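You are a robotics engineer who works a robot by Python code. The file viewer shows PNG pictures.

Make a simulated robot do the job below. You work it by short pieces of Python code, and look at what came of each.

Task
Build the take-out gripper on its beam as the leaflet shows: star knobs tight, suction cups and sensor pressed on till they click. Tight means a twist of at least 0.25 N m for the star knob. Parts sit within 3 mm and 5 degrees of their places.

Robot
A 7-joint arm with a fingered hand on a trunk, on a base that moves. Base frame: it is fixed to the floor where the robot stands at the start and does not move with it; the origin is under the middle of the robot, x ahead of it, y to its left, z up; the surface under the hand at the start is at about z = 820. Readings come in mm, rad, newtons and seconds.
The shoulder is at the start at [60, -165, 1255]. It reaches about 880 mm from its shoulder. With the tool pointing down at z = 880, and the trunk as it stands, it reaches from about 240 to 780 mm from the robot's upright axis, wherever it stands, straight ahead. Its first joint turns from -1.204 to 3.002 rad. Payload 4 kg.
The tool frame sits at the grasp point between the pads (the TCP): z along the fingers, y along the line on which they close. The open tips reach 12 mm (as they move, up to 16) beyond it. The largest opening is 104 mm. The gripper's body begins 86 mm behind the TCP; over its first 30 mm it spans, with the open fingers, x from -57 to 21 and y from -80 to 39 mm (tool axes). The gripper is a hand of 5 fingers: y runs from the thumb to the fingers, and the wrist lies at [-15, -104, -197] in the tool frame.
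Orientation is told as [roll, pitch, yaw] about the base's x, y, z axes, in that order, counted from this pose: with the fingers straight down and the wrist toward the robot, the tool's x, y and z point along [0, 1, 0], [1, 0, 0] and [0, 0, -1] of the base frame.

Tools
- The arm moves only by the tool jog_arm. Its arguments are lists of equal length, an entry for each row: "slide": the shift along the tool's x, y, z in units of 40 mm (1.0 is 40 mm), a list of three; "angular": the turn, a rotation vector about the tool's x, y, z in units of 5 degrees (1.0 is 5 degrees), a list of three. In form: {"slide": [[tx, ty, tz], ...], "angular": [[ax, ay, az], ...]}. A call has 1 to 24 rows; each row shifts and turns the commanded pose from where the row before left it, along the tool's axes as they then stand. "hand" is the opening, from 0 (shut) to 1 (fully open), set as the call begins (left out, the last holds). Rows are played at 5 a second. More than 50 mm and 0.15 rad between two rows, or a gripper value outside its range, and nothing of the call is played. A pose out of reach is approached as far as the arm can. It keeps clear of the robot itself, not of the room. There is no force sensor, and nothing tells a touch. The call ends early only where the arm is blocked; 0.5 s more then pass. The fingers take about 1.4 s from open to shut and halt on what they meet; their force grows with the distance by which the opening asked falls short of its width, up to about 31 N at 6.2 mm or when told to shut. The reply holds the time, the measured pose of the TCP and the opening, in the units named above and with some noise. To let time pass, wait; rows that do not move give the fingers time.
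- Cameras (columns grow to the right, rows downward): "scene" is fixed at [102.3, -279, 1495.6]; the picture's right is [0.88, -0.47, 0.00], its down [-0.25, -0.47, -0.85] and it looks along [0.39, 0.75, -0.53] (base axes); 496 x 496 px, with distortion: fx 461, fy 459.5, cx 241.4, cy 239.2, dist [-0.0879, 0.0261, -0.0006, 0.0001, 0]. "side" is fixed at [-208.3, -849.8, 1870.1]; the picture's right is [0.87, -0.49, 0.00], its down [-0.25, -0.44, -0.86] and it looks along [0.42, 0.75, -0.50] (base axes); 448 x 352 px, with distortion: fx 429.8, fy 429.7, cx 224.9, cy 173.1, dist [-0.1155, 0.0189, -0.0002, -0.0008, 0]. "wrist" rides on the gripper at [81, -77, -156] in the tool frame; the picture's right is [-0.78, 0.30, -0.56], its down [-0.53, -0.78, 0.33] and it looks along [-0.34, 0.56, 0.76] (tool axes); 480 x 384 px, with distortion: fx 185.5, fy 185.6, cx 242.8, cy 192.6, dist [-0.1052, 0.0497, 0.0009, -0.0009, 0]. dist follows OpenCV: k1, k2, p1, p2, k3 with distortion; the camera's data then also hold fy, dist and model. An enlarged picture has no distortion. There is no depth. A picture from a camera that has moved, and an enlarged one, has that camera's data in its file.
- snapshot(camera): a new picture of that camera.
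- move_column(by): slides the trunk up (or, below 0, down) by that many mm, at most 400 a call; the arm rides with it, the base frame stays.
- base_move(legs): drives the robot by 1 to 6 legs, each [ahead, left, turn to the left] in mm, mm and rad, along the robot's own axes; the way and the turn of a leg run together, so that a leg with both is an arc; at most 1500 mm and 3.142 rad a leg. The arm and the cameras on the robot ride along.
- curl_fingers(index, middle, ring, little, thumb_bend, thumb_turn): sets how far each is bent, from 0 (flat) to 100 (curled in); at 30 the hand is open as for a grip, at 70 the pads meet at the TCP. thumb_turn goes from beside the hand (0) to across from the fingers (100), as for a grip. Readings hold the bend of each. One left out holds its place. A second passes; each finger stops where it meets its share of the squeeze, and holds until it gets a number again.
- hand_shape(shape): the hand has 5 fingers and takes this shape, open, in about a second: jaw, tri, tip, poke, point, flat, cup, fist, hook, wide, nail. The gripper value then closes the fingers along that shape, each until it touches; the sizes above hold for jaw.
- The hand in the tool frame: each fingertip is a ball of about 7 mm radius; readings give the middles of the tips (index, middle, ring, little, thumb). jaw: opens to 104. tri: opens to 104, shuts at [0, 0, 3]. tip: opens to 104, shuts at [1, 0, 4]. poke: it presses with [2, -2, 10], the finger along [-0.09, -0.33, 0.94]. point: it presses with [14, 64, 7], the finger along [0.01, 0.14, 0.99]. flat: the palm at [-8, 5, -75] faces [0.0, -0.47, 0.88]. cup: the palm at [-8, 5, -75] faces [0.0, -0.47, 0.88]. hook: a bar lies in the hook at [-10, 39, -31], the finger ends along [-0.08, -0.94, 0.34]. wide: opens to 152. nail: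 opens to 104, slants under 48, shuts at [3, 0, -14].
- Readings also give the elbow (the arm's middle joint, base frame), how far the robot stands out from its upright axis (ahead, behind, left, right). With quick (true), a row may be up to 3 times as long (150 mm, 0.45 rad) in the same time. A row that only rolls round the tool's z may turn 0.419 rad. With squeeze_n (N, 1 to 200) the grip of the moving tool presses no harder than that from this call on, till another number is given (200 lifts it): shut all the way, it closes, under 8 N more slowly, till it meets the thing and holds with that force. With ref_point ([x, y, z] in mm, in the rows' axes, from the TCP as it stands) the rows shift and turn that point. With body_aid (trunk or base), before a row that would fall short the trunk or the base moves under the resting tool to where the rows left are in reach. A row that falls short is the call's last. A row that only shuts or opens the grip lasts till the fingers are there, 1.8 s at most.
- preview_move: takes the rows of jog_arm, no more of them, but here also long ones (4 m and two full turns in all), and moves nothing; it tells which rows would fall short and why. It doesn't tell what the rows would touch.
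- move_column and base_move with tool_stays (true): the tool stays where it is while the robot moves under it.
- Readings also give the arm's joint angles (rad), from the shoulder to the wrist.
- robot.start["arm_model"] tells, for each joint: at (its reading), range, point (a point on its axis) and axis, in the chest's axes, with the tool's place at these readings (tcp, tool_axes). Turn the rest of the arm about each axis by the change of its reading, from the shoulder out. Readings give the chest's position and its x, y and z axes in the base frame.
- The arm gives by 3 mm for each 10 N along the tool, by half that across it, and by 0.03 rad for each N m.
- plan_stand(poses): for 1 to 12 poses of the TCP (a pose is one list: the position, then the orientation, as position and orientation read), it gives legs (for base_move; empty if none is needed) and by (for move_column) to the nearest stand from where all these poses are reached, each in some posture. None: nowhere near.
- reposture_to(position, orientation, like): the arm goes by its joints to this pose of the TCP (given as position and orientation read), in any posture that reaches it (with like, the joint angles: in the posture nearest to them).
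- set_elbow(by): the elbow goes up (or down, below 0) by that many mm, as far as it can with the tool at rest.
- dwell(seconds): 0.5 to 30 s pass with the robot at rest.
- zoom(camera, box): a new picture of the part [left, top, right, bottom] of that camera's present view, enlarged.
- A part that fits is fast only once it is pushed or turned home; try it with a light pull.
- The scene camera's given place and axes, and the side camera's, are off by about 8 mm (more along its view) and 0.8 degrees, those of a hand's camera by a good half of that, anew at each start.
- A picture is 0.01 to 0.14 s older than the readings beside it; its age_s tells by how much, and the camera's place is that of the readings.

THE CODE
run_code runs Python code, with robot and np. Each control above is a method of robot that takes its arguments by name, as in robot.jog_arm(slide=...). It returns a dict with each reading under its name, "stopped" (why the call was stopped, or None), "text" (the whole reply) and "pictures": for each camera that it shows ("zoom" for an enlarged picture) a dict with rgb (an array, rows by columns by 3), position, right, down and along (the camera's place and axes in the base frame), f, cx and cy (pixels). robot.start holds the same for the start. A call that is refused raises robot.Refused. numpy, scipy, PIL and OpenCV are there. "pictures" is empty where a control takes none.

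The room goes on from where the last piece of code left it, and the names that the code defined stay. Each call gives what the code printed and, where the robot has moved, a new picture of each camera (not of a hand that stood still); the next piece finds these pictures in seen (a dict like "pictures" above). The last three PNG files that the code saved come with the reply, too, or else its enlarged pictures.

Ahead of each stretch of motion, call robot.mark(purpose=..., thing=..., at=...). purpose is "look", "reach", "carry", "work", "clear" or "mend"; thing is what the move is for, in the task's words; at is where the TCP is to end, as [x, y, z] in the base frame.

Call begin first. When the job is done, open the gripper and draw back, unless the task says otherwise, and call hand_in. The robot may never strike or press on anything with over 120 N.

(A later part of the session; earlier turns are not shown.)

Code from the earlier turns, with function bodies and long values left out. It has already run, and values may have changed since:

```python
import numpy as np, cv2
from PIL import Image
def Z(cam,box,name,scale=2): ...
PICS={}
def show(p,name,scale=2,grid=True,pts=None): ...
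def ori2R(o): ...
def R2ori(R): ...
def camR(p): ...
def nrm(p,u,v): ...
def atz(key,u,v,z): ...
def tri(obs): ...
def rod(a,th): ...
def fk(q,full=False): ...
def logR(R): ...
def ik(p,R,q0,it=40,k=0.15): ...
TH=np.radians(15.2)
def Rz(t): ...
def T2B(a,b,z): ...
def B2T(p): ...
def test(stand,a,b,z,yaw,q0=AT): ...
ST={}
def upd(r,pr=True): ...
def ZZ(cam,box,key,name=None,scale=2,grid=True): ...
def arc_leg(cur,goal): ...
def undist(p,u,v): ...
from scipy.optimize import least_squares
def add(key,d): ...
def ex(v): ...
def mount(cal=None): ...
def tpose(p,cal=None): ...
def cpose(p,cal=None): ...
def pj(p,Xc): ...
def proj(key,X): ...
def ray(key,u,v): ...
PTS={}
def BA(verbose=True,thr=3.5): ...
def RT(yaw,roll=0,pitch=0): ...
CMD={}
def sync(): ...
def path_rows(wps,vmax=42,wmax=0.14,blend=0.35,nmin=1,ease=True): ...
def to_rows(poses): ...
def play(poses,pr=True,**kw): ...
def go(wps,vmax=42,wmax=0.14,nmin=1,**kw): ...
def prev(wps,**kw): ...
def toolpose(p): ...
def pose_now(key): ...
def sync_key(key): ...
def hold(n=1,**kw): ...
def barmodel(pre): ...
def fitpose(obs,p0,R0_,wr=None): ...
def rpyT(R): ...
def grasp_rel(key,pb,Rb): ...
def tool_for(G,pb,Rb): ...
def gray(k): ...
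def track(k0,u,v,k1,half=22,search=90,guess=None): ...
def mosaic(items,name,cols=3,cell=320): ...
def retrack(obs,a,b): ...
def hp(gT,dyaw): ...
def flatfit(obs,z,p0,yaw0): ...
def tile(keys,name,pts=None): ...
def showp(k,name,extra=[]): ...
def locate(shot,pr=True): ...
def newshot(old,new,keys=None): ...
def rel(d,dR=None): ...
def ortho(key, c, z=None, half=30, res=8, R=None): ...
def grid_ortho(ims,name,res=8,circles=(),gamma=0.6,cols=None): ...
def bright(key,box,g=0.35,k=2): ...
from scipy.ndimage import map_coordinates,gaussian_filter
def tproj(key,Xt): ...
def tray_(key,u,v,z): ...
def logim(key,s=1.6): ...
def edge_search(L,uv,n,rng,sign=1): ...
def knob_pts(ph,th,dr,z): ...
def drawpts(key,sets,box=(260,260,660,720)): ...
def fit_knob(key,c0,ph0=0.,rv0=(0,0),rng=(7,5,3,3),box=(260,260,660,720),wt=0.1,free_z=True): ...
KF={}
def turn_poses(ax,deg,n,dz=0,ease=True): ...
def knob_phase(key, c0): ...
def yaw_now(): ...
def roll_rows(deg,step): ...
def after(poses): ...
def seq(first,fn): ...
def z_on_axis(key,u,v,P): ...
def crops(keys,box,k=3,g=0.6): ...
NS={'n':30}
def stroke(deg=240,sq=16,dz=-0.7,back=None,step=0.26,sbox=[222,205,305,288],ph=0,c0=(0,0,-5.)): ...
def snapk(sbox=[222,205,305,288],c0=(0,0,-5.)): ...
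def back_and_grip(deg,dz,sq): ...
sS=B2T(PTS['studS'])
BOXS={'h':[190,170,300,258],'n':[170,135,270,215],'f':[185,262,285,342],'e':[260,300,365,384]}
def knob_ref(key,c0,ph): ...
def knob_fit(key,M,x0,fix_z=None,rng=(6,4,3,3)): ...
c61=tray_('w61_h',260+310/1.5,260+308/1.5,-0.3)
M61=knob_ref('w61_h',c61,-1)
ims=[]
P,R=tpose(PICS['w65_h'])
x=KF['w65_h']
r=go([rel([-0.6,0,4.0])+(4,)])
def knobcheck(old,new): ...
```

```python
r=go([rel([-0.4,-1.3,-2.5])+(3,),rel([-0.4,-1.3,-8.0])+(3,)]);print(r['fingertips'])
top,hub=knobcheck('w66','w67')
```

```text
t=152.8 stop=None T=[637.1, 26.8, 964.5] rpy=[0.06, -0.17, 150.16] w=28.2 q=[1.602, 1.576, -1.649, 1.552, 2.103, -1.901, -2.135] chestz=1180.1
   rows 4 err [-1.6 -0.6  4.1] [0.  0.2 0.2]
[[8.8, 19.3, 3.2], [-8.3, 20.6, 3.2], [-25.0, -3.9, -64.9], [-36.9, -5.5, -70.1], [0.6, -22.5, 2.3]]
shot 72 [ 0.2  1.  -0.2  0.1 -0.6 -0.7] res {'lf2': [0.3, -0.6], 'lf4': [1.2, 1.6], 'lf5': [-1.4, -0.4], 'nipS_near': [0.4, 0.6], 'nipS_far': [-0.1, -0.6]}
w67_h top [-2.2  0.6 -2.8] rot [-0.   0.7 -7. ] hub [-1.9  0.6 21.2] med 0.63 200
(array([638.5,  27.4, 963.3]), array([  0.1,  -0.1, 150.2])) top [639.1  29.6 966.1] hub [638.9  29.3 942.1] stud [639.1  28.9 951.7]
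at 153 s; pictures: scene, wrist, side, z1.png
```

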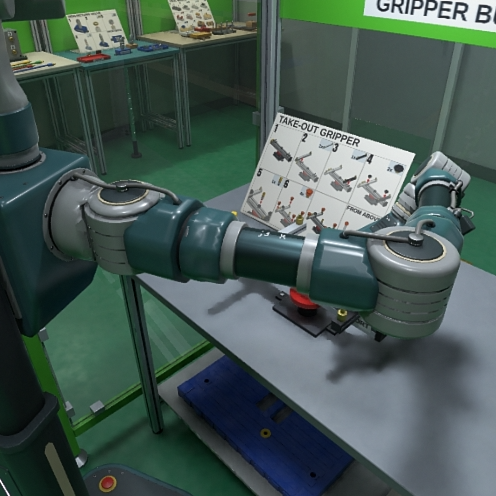

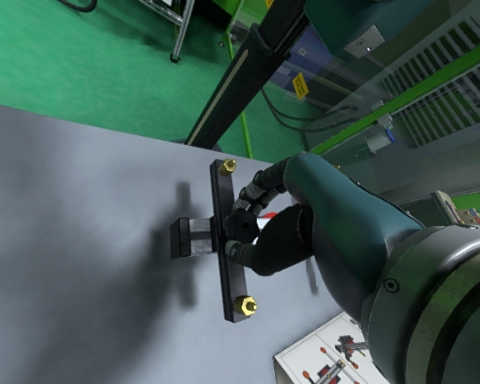

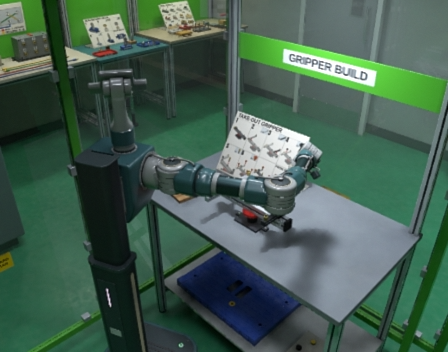

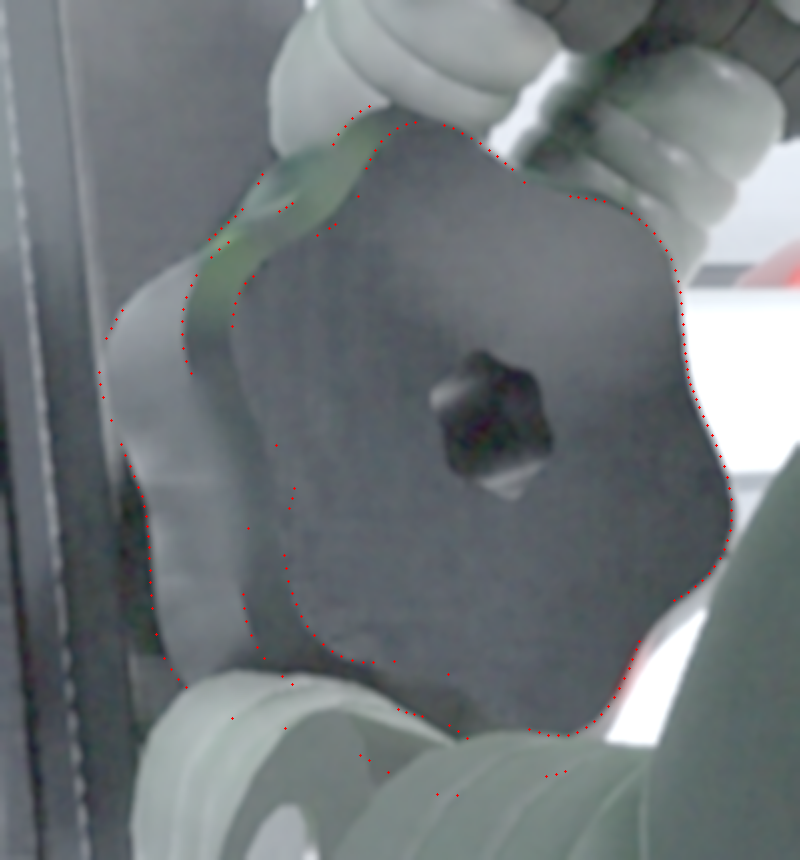

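```python
robot.mark(purpose='work',thing='star knob',at=T2B(sS[0],sS[1],960).tolist())
refp=np.array([-1.7,0.5,0]);axS=CMD['p']+CMD['R']@refp
r=play([rel([0,0,-1.0])],pr=False)
n=19;w=np.ones(n);w[0]=w[-1]=0.55;w*=240/w.sum()
S=[[0,0,0]]*n;A=[[0,0,float(a/5)] for a in w]
try:
    t=robot.preview_move(slide=S,angular=A,ref_point=refp.tolist())['text'];print(t)
    assert 'every row' in t
    r=upd(robot.jog_arm(slide=S,angular=A,ref_point=refp.tolist()))
    CMD['p'],CMD['R']=turn_poses(axS,-240,3)[-1]
except robot.Refused as e:
    print('refused',e)
    ps=turn_poses(axS,-240,30);r=play(ps[:15]);r=play(ps[15:])
print(B2T(ST['p']-CMD['p']),B2T(r['elbow']),r.get("joints allow a turn about the tool's z of"))
NS['n']=69;SBX=[325,255,408,338];snapk(SBX,(0,0,-3.));Image.fromarray(NS['im']).save('z1.png');showp('s70','z2.png')
```

```text
every row is in reach
fingertips at the last pose, as now bent (base frame): [[624.0, 180.0, 958.0], [608.0, 174.0, 959.0], [586.0, 193.0, 1027.0], [574.0, 191.0, 1032.0], [605.0, 218.0, 959.0]]
t=158.4 stop=None T=[641.6, 28.4, 961.8] rpy=[0.46, 0.0, -89.91] w=27.6 q=[0.887, 1.59, -0.962, 2.138, 1.15, -2.03, 2.478] chestz=1181.8
[ 0.8 -1.2  2.4] [ 430.9 -119.6 1184.1] [0.0, -6.283]
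    n 70 phase -14.0 [-3.4  1.3 -3. ] yaw lag 0.13 [7.5, 18.0, 4.2] [-9.8, 20.0, 3.6] [-0.1, -21.1, 2.2]
at 158 s; pictures: scene, wrist, side, z1.png, z2.png
```

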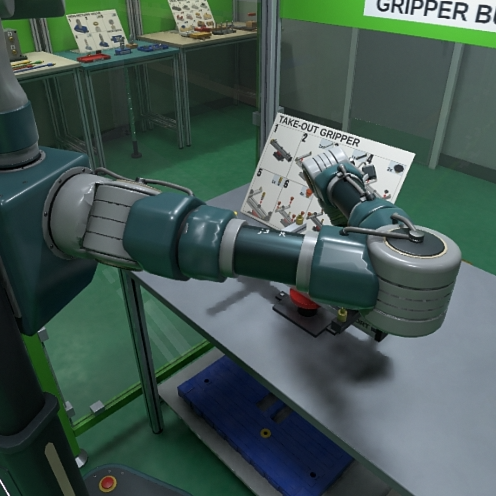

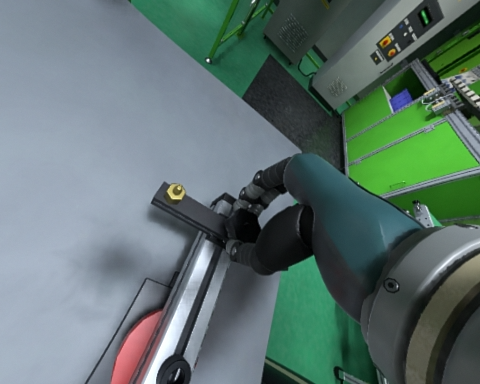

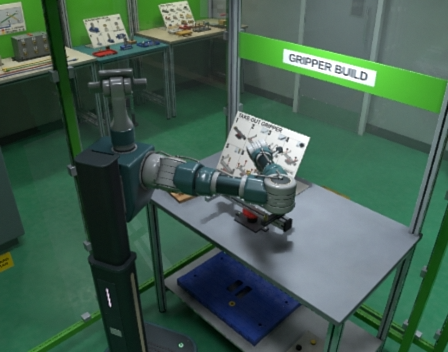

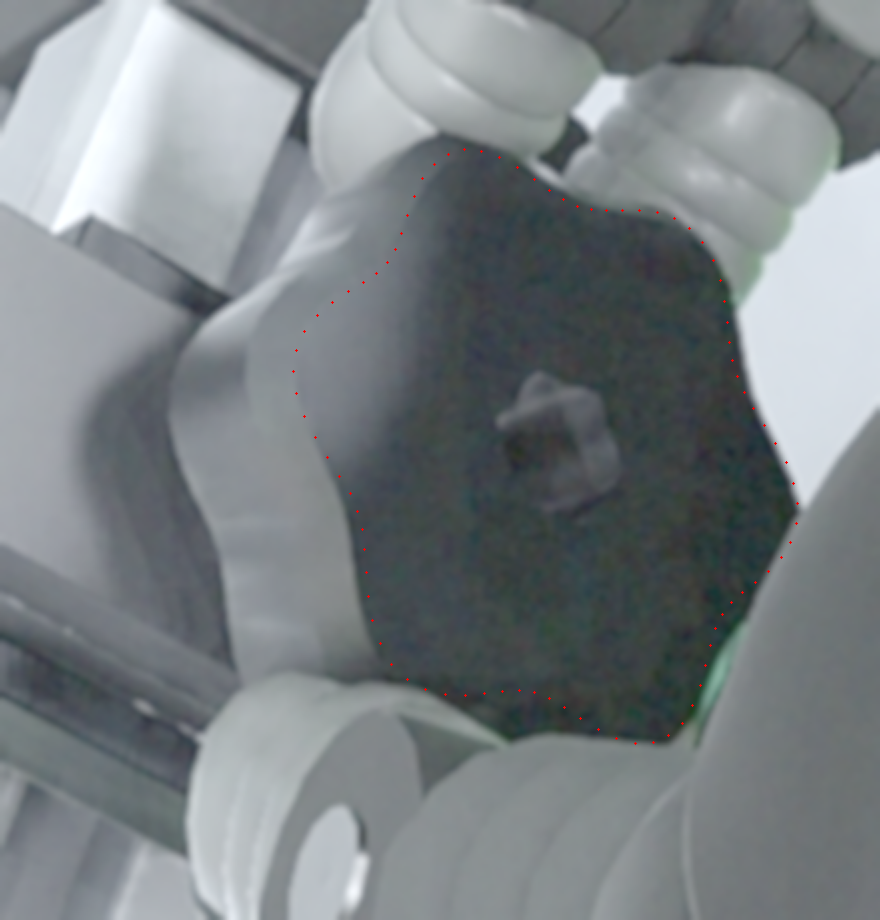

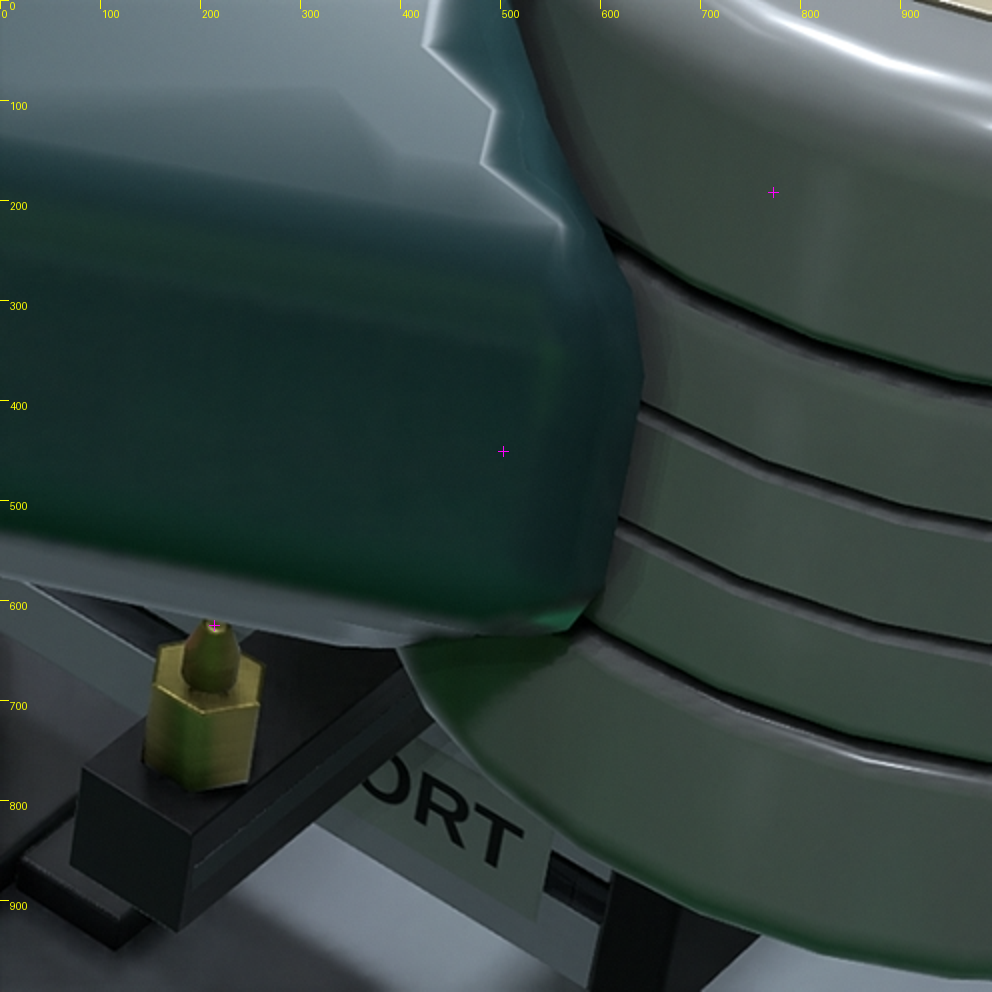

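```python
cen=T2B(639.0,29.2,959.5)
poses=seq([(CMD['p'],CMD['R']),(cen,CMD['R'])],lambda:roll_rows(250,0.4))
S,A=to_rows(poses);t=robot.preview_move(slide=S,angular=A)['text'];print(t);assert 'every row' in t
r=play(poses,hand=0.54)
def knob_height(new,old='w67'):
    for k in 'hnfe': ZZ('wrist',BOXS[k],f'{new}_{k}')
    return
knob_height('w71');showp('w71_n','z1.png');showp('w71_f','z2.png');showp('w71_h','z3.png')
ph,c,im=knob_phase('w71_h',np.array([0,0,-3.]));print(ph,c)
```

```text
every row is in reach
fingertips at the last pose, as now bent (base frame): [[590.0, 189.0, 958.0], [591.0, 207.0, 958.0], [616.0, 220.0, 1027.0], [618.0, 232.0, 1032.0], [632.0, 193.0, 959.0]]
t=163.4 stop=None T=[639.1, 27.4, 961.2] rpy=[-0.29, -0.23, 160.07] w=55.1 q=[-0.527, 2.335, -0.398, 1.555, -0.326, 1.414, 0.271] chestz=1183.1
   rows 14 err [ 0.1 -1.8  1.7] [0.3 0.1 0.1]
-2.0 [-1.4  2.6 -3. ]
at 163 s; pictures: scene, wrist, side, z1.png, z2.png, z3.png
```

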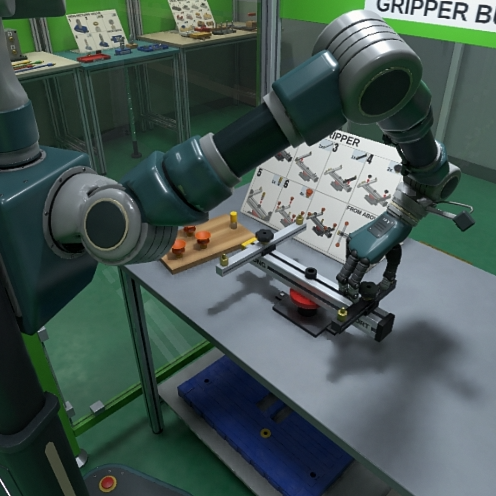

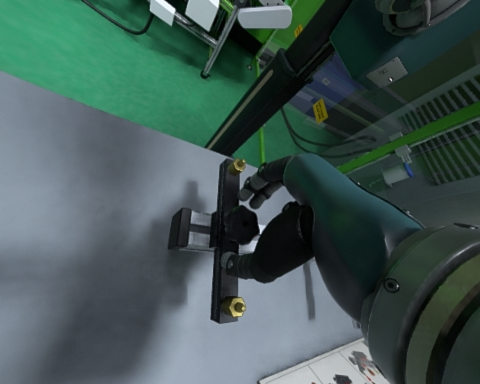

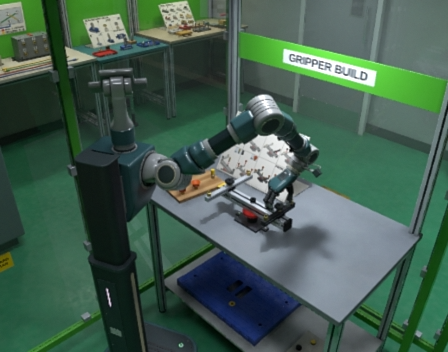

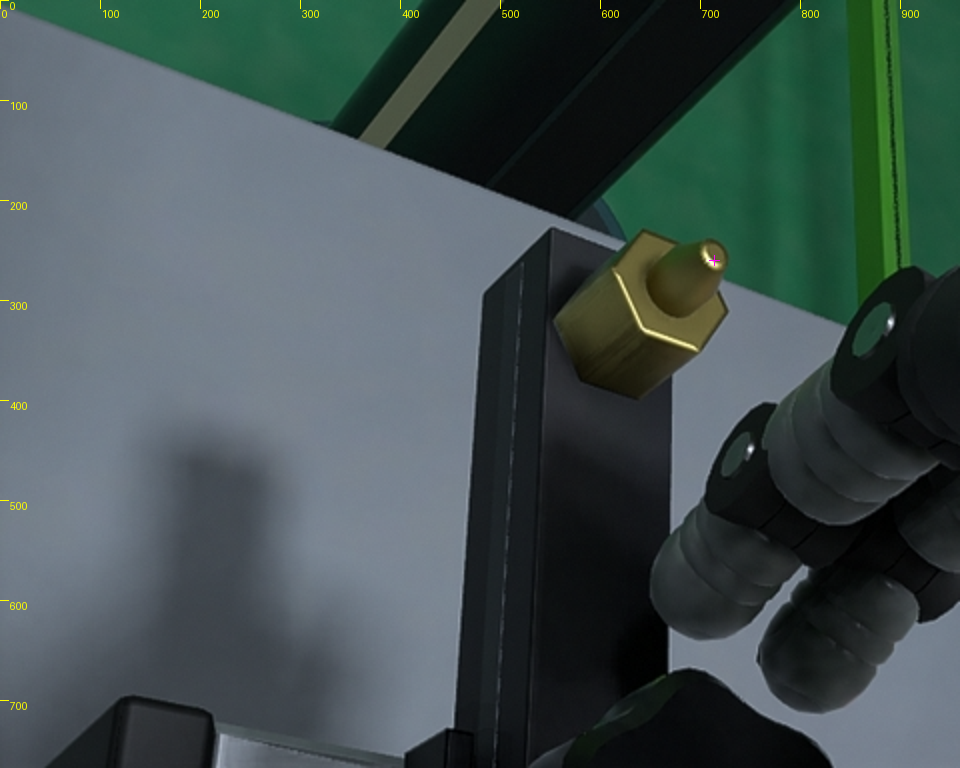

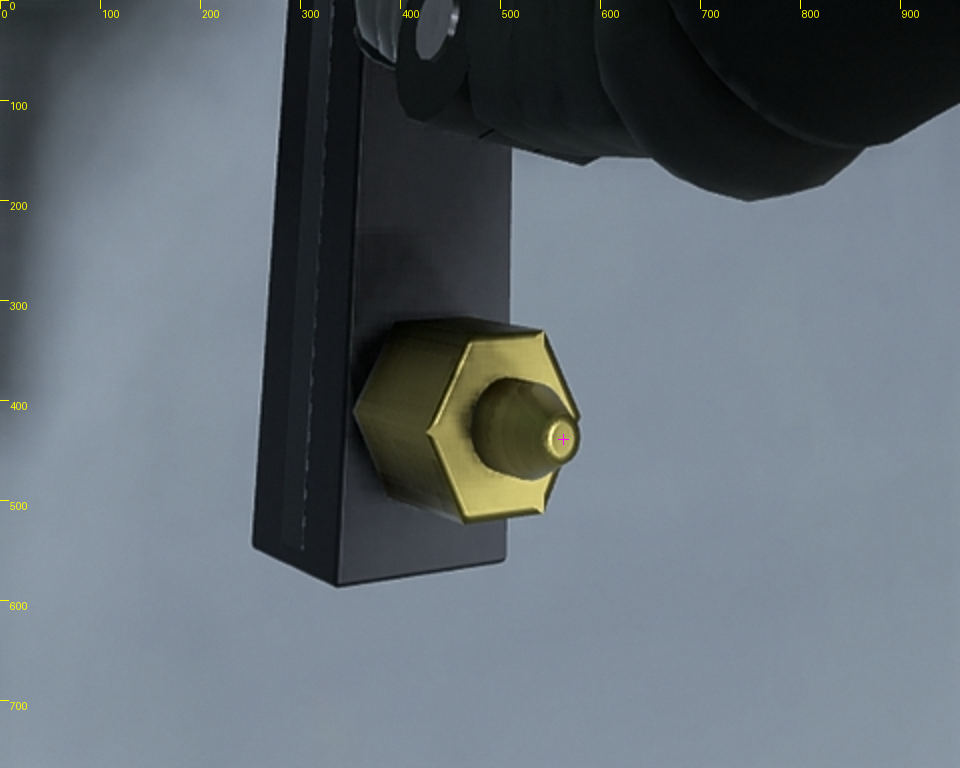

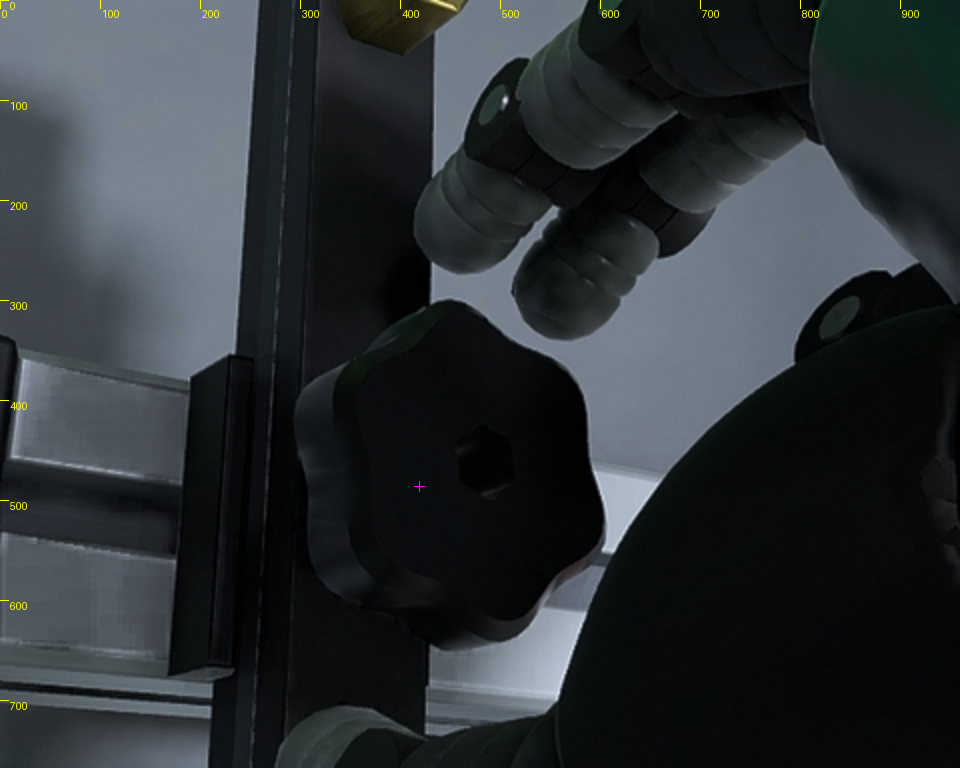

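```python
ZZ('scene',SBX,'s71');NS['n']=71
def can(poses):
    S,A=to_rows(poses);t=robot.preview_move(slide=S,angular=A)['text'];ok='every row' in t
    if not ok: print(t)
    return ok
BOX=BOXS
assert can(roll_rows(-240,0.26))
r=hold(1,hand=0,squeeze_n=18)
r=play(seq([rel([0,0,-1.0])],lambda:roll_rows(-240,0.26)));print(B2T(r['elbow']));snapk(SBX,(0,0,-3.))
poses=seq([(CMD['p'],CMD['R']),rel([0,0,0.3])],lambda:roll_rows(240-NS['ph']-6,0.4))
if can(poses):
    r=play(poses,hand=0.54);print(B2T(r['elbow']));snapk(SBX,(0,0,-3.))
Image.fromarray(crops([f's{i}' for i in range(71,NS['n']+1)],(380,260,650,560),k=2)).save('z2.png')
```

```text
t=165.3 stop=None T=[639.0, 27.5, 961.3] rpy=[-0.17, -0.11, 159.95] w=30.9 q=[-0.525, 2.337, -0.401, 1.559, -0.325, 1.41, 0.274] chestz=1183.0
   rows 1 err [-0.  -1.7  1.8] [ 0.2  0.1 -0.1]
t=170.2 stop=None T=[639.6, 28.0, 961.4] rpy=[-0.17, 0.06, -80.12] w=30.3 q=[0.356, 1.709, -0.51, 2.201, 1.15, -1.855, 2.382] chestz=1181.2
   rows 19 err [ 0.6 -1.2  2.9] [ 0.   0.2 -0.1]
[ 418.2 -119.4 1220.9]
    n 72 phase -2.0 [-1.8  2.3 -3. ] yaw lag -0.12 [7.8, 21.4, 2.6] [-10.1, 20.7, 4.0] [-0.5, -24.3, 2.9]
t=175.3 stop=None T=[639.2, 28.2, 961.3] rpy=[0.0, 0.0, 155.77] w=55.9 q=[-0.513, 2.323, -0.412, 1.557, -0.302, 1.4, 0.321] chestz=1182.2
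   rows 14 err [ 0.2 -1.   2.5] [ 0.   0.  -0.2]
[ 496.9    9.  1369.8]
    n 73 phase -6.0 [-2.   1.9 -3. ] yaw lag -0.21 [9.0, 35.0, 3.7] [-8.6, 36.2, 3.7] [0.5, -36.3, 1.8]
at 175 s; pictures: scene, wrist, side, z2.png
```

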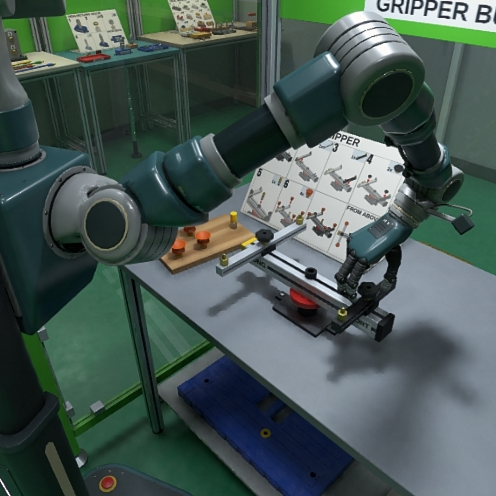

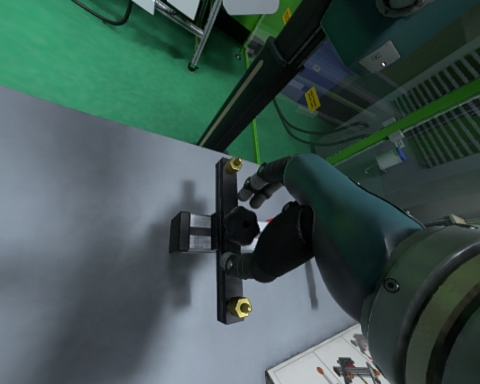

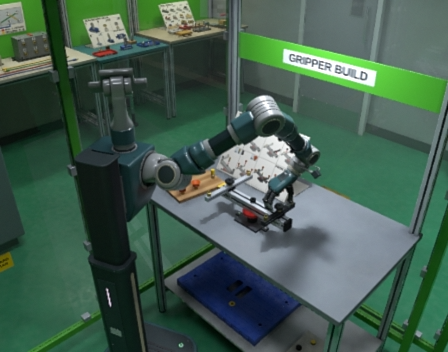

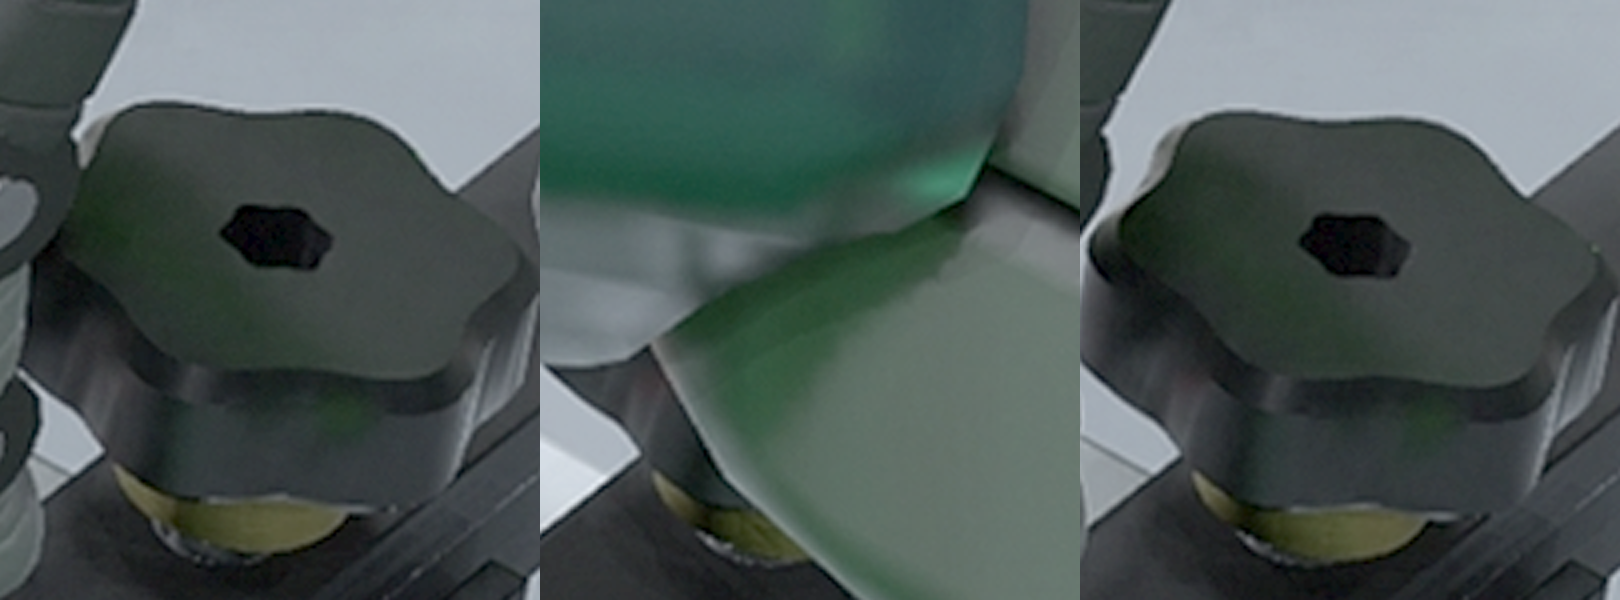

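```python
z73=z_on_axis('s73',517.5,382.5,PTS['studS']);print(z73,'deg left',(z73[0]-961.6)/1.25*360)
CMD0=CMD['p'].copy()
for i in range(3):
    r=hold(1,hand=0,squeeze_n=20,pr=False)
    r=play(roll_rows(-240,0.26));p=snapk(SBX,(0,0,-3.))
    if r['stopped'] or abs(p)>16: break
    back=float(np.clip(240-p-4,230,162-((yaw_now()+180)%360-180)))
    poses=seq([(CMD['p'],CMD['R']),rel([0,0.3 if i==0 else 0,-0.7])],lambda:roll_rows(back,0.4))
    if not can(poses): break
    r=play(poses,hand=0.54);snapk(SBX,(0,0,-3.))
    if r['stopped']: break
Image.fromarray(crops(['s73',f"s{NS['n']}"],(380,260,650,560),k=2)).save('z2.png')
```

```text
(np.float64(965.3840204851498), np.float64(0.11602394906735713)) deg left 1089.797899723133
t=181.2 stop=None T=[639.7, 28.4, 961.5] rpy=[0.29, 0.06, -84.36] w=26.4 q=[0.391, 1.667, -0.522, 2.185, 1.157, -1.922, 2.436] chestz=1182.3
   rows 18 err [ 0.7 -0.8  2.7] [ 0.1 -0.3 -0.4]
    n 74 phase -8.0 [-2.3  1.8 -3. ] yaw lag -0.35 [8.5, 20.3, 3.6] [-8.9, 20.2, 4.0] [1.6, -21.6, 3.4]
t=185.7 stop=None T=[639.5, 29.7, 960.1] rpy=[0.06, 0.17, 159.95] w=55.9 q=[-0.524, 2.337, -0.396, 1.564, -0.332, 1.407, 0.283] chestz=1180.5
   rows 14 err [0.5 0.2 2. ] [-0.1 -0.1 -0.1]
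    n 75 phase -4.0 [-0.1  1.4 -3. ] yaw lag -0.03 [8.8, 35.4, 4.5] [-8.5, 34.9, 4.2] [-0.6, -37.1, 2.1]
t=191.3 stop=None T=[638.7, 28.0, 960.9] rpy=[-0.23, 0.0, -80.63] w=24.8 q=[0.396, 1.696, -0.543, 2.204, 1.145, -1.876, 2.388] chestz=1181.2
   rows 18 err [-0.3 -1.5  2.8] [-0.   0.2 -0.6]
    n 76 phase -6.0 [-0.2  1.7 -3. ] yaw lag -0.59 [10.4, 19.6, 4.3] [-8.0, 19.4, 4.3] [1.7, -23.5, 2.1]
t=195.7 stop=None T=[639.4, 28.1, 960.0] rpy=[0.11, 0.11, 161.9] w=56.3 q=[-0.527, 2.332, -0.386, 1.566, -0.358, 1.41, 0.267] chestz=1182.3
   rows 14 err [ 0.4 -1.4  2.6] [-0.1 -0.1 -0.1]
    n 77 phase -4.0 [-1.6  1.4 -3. ] yaw lag -0.08 [8.8, 35.0, 3.9] [-8.7, 34.8, 4.5] [-0.3, -36.8, 2.6]
t=201.7 stop=None T=[638.4, 29.2, 960.2] rpy=[0.11, -0.17, -78.63] w=24.0 q=[0.36, 1.726, -0.525, 2.22, 1.141, -1.831, 2.377] chestz=1181.7
   rows 18 err [-0.6 -0.3  2.8] [-0.1 -0.1 -0.6]
    n 78 phase -8.0 [-0.8  1.8 -3. ] yaw lag -0.66 [9.6, 18.7, 3.8] [-9.2, 19.6, 4.3] [3.0, -22.7, 2.8]
t=205.9 stop=None T=[638.1, 29.7, 959.7] rpy=[0.0, 0.06, 161.96] w=56.0 q=[-0.532, 2.342, -0.393, 1.564, -0.342, 1.408, 0.258] chestz=1181.7
   rows 14 err [-0.9  0.2  3. ] [-0.  -0.1 -0. ]
    n 79 phase -8.0 [-0.2  1.2 -3. ] yaw lag -0.14 [8.5, 36.1, 4.3] [-9.3, 35.2, 4.7] [0.1, -36.0, 3.2]
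at 206 s; pictures: scene, wrist, side, z2.png
```

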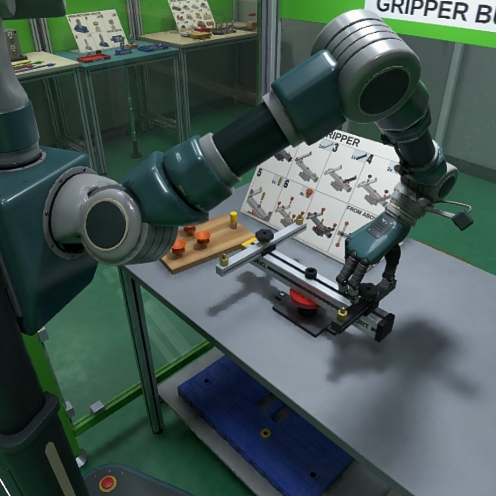

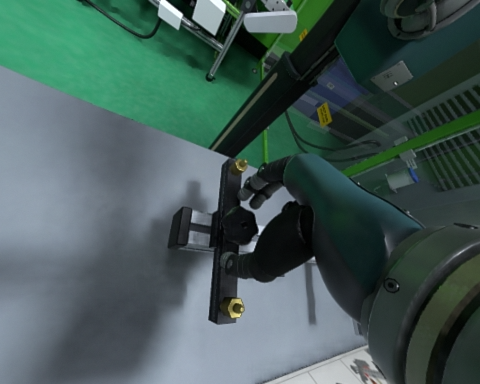

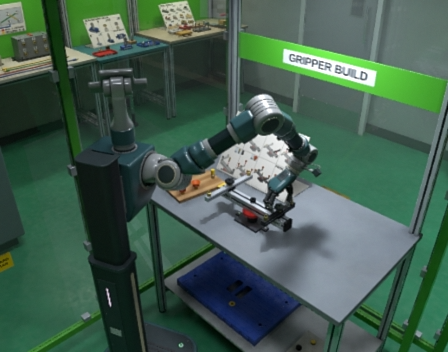

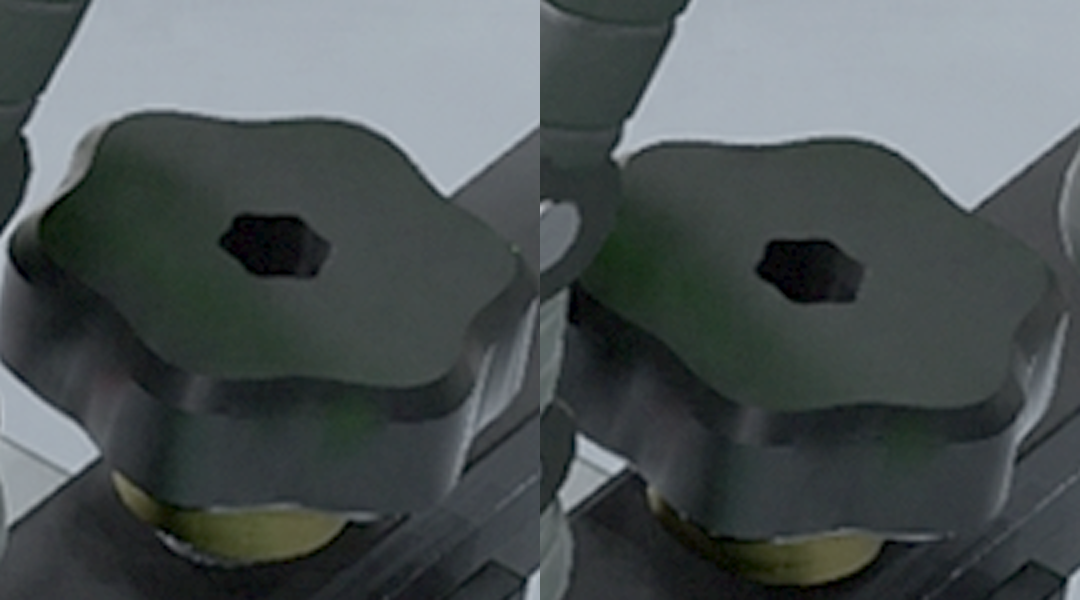

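```python
print(z_on_axis('s79',515.5,395.5,PTS['studS']))
def lag(): 
    return float((np.degrees(R2ori(Rz(-TH)@tpose(PICS[f"w{NS['n']}_h"])[1])[2])-yaw_now()+180)%360-180)
r=hold(1,hand=0,squeeze_n=26,pr=False);tight=False
for d in (160,80):
    r=play(roll_rows(-d,0.26));p=snapk(SBX,(0,0,-3.))
    if r['stopped'] or lag()>0.5 or not(-20<p<10): tight=True;break
if not tight:
    back=float(np.clip(240-p-4,230,162-((yaw_now()+180)%360-180)))
    poses=seq([(CMD['p'],CMD['R']),rel([0,0,-0.7])],lambda:roll_rows(back,0.4));assert can(poses)
    r=play(poses,hand=0.54);snapk(SBX,(0,0,-3.));nopen=NS['n']
    r=hold(1,hand=0,squeeze_n=28,pr=False);ims=[]
    for d in (50,40,30,30,30,30,30):
        r=play(roll_rows(-d,0.2));p=snapk(SBX,(0,0,-3.));ims.append(NS['im'][::2,::2])
        if r['stopped'] or lag()>0.5 or not(-24<p<10): break
    Image.fromarray(np.hstack(ims[-4:])).save('z1.png')
    Image.fromarray(crops([f's{nopen}',f"s{NS['n']}"],(380,260,650,560),k=2)).save('z2.png')
```

```text
(np.float64(962.8596086638331), np.float64(0.17516021214737007))
t=210.2 stop=None T=[639.0, 28.1, 957.8] rpy=[0.23, 0.0, 1.64] w=24.9 q=[0.421, 2.267, -1.038, 2.286, 0.897, -0.384, 1.321] chestz=1182.1
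   rows 12 err [ 0.  -1.4  1.1] [ 0.2  0.  -0.4]
    n 80 phase -8.0 [-1.3  1.3 -3. ] yaw lag -0.39 [8.4, 19.2, 4.5] [-8.6, 19.0, 3.8] [-0.5, -22.8, 3.3]
t=212.0 stop=None T=[640.0, 27.8, 959.2] rpy=[-0.23, -0.29, -78.45] w=24.5 q=[0.41, 1.705, -0.569, 2.213, 1.126, -1.848, 2.36] chestz=1181.3
   rows 7 err [ 1.  -1.7  2.5] [-0.3  0.2 -0.5]
    n 81 phase -8.0 [-1.5  1.6 -3. ] yaw lag -0.4 [8.4, 19.2, 4.5] [-10.8, 18.8, 3.9] [1.3, -22.1, 1.9]
t=216.4 stop=None T=[639.0, 28.7, 958.8] rpy=[-0.29, -0.06, 161.84] w=56.3 q=[-0.525, 2.33, -0.387, 1.564, -0.353, 1.412, 0.264] chestz=1181.2
   rows 14 err [-0.  -0.8  2.8] [ 0.3 -0.  -0.2]
    n 82 phase -8.0 [-1.1  1.1 -3. ] yaw lag -0.22 [7.7, 36.5, 4.2] [-8.8, 34.6, 4.1] [0.6, -36.2, 2.8]
t=219.9 stop=None T=[637.1, 29.6, 957.0] rpy=[0.34, -0.29, 111.71] w=22.7 q=[-0.328, 2.29, -0.665, 1.632, 0.051, 1.175, 0.71] chestz=1181.7
   rows 6 err [-1.9  0.1  1. ] [ 0.1  0.4 -0.3]
    n 83 phase -18.0 [-2.   0.3 -3. ] yaw lag -0.36 [9.9, 18.9, 2.0] [-7.6, 18.6, 3.6] [-1.8, -23.3, 2.9]
t=221.4 stop=None T=[636.7, 30.7, 957.1] rpy=[0.11, -0.23, 71.95] w=22.1 q=[-0.124, 2.34, -0.904, 1.852, 0.37, 0.796, 0.97] chestz=1181.8
   rows 5 err [-2.3  1.2  1.1] [ 0.2  0.  -0.1]
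    n 84 phase -22.0 [-4.4  1.1 -3. ] yaw lag -0.07 [9.4, 17.6, 2.7] [-9.2, 19.2, 4.1] [-2.7, -21.5, 2.1]
t=222.7 stop=None T=[635.7, 31.2, 957.7] rpy=[0.29, -0.06, 42.67] w=21.9 q=[0.007, 2.389, -0.998, 2.054, 0.654, 0.428, 1.086] chestz=1181.2
   rows 4 err [-3.3  1.7  1.7] [0.2 0.1 0.7]
    n 85 phase 28.0 [-5.3  2.1 -3. ] yaw lag 0.67 [10.1, 17.2, 2.7] [-6.7, 20.8, 4.3] [-2.7, -21.5, 2.1]
at 223 s; pictures: scene, wrist, side, z1.png, z2.png
```

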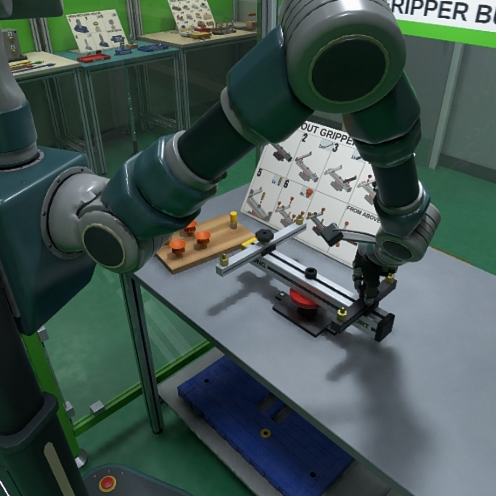

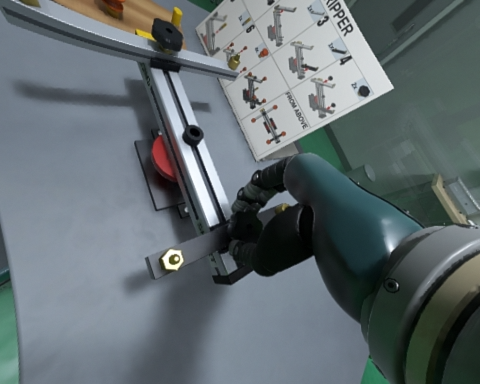

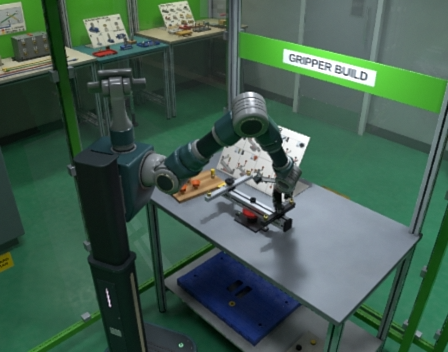

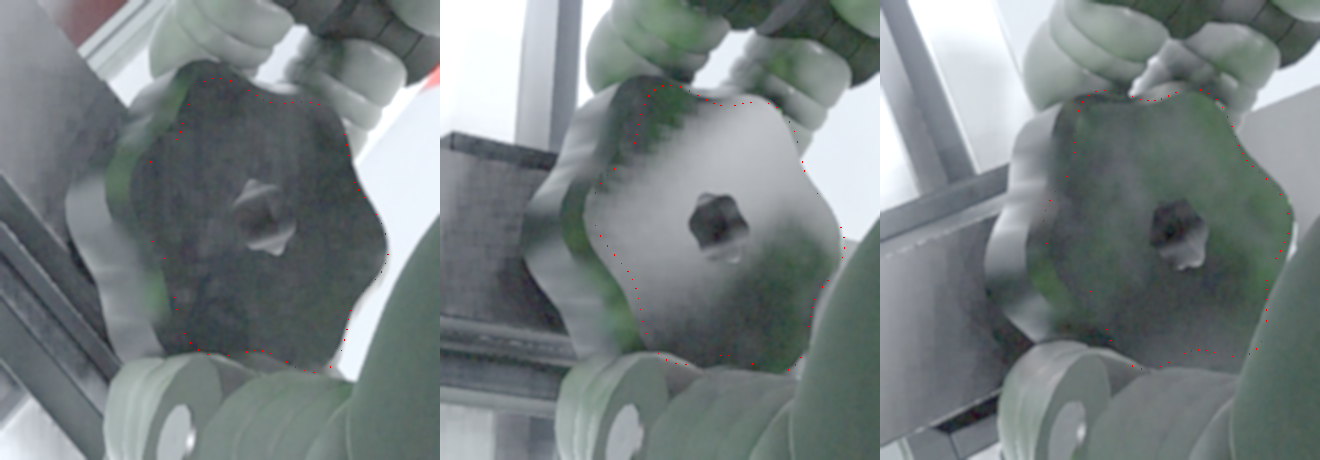

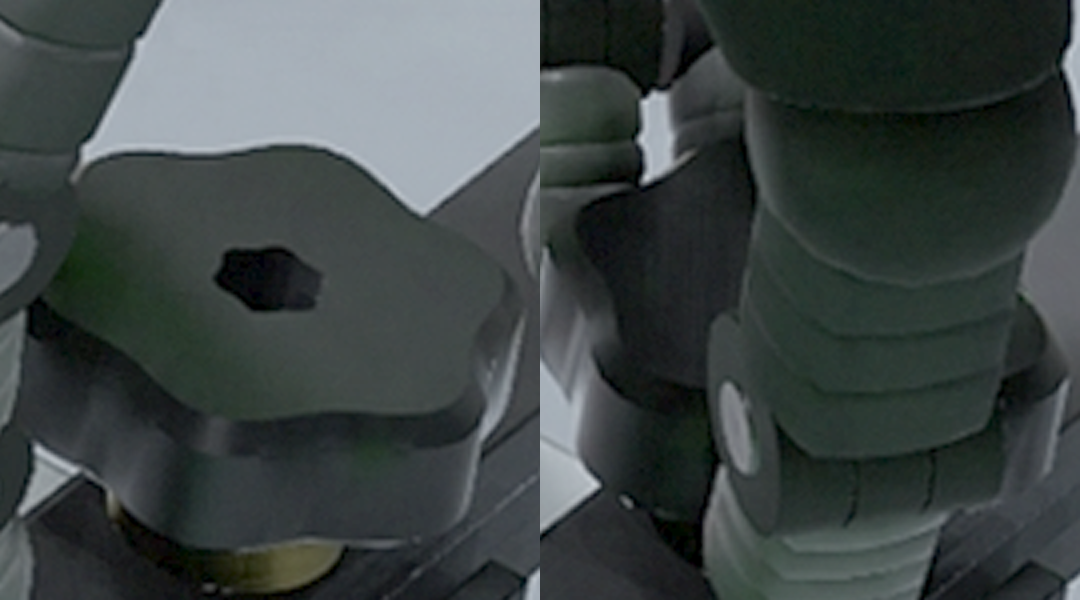

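```python
ims=[NS['im'][::2,::2]]
r=play(roll_rows(-20,0.14));p=snapk(SBX,(0,0,-3.));ims.append(NS['im'][::2,::2])
Image.fromarray(np.hstack(ims)).save('z1.png')
ZZ('scene',[195,185,278,268],'s86t');showp('s86t','z2.png')
ZZ('wrist',[130,0,290,128],'w86_t');showp('w86_t','z3.png')
```

```text
t=224.1 stop=None T=[640.2, 25.6, 958.7] rpy=[-0.11, 0.06, 22.56] w=23.4 q=[0.155, 2.372, -1.018, 2.173, 0.838, 0.091, 1.154] chestz=1181.7
   rows 4 err [ 1.2 -3.9  2.7] [-0.1  0.   0.6]
    n 86 phase 14.0 [ 1.2  1.5 -3. ] yaw lag 0.52 [7.4, 19.9, 3.4] [-11.7, 15.8, 2.7] [1.3, -22.8, 2.8]
at 224 s; pictures: scene, wrist, side, z1.png, z2.png, z3.png
```

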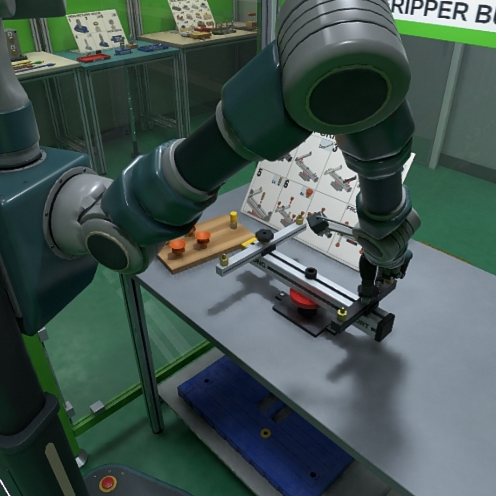

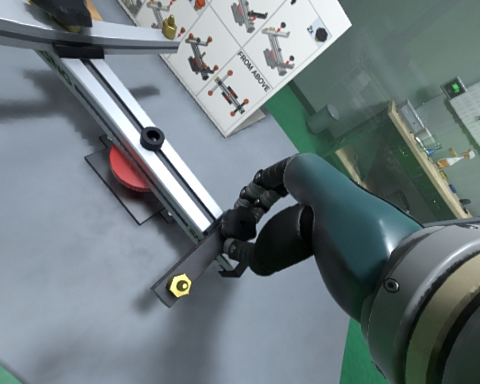

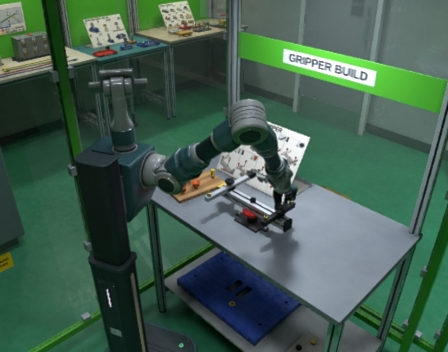

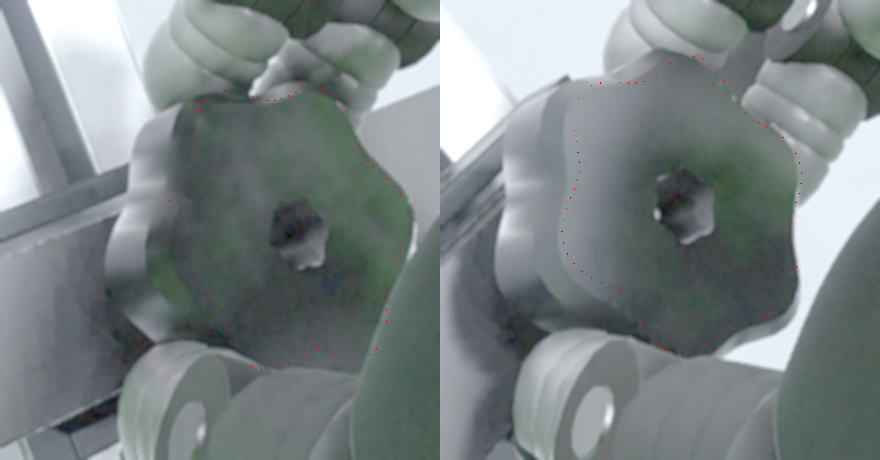

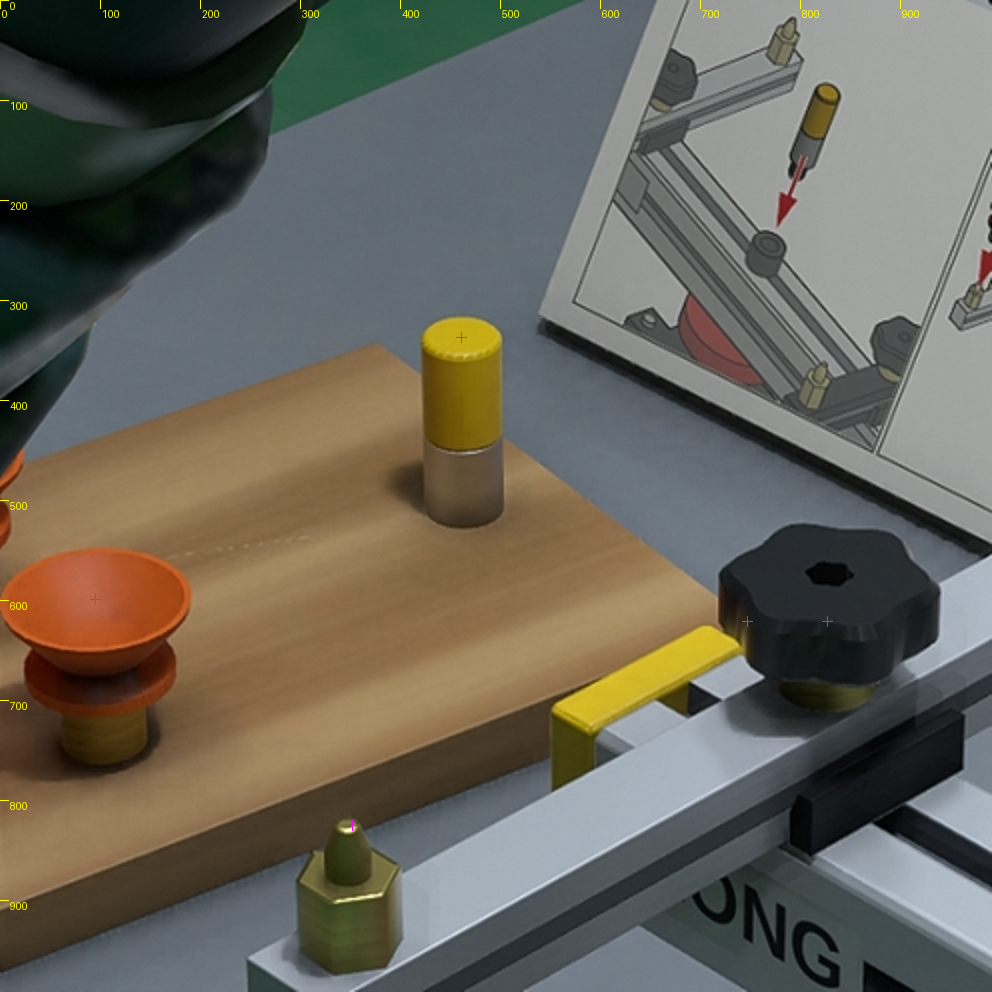

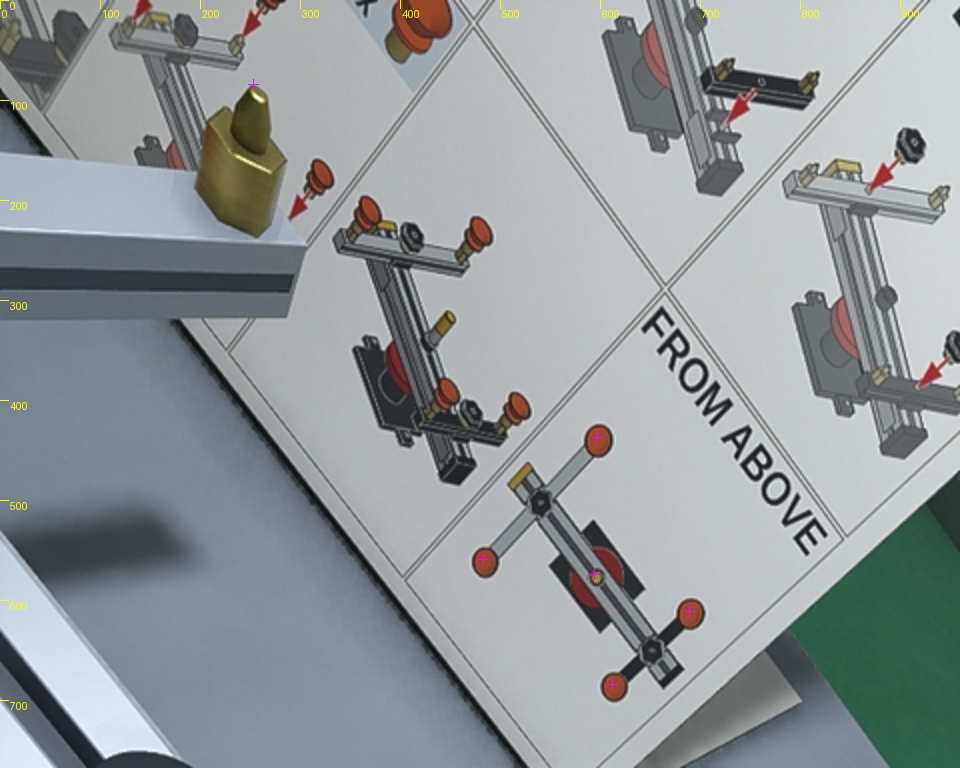

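```python
ims=[NS['im'][::2,::2]]
r=play(roll_rows(-40,0.16));p=snapk(SBX,(0,0,-3.));ims.append(NS['im'][::2,::2])
Image.fromarray(np.hstack(ims)).save('z1.png')
```

```text
t=225.7 stop=None T=[639.1, 29.2, 958.9] rpy=[0.11, -0.34, -16.8] w=22.4 q=[0.51, 2.171, -0.998, 2.353, 0.85, -0.768, 1.618] chestz=1181.6
   rows 6 err [ 0.1 -0.3  2.9] [ 0.  -0.4  1.2]
    n 87 phase -20.0 [-3.   1.6 -3. ] yaw lag 1.24 [10.4, 18.0, 2.3] [-11.0, 19.2, 3.8] [-11.5, -21.0, 0.8]
at 226 s; pictures: scene, wrist, side, z1.png
```

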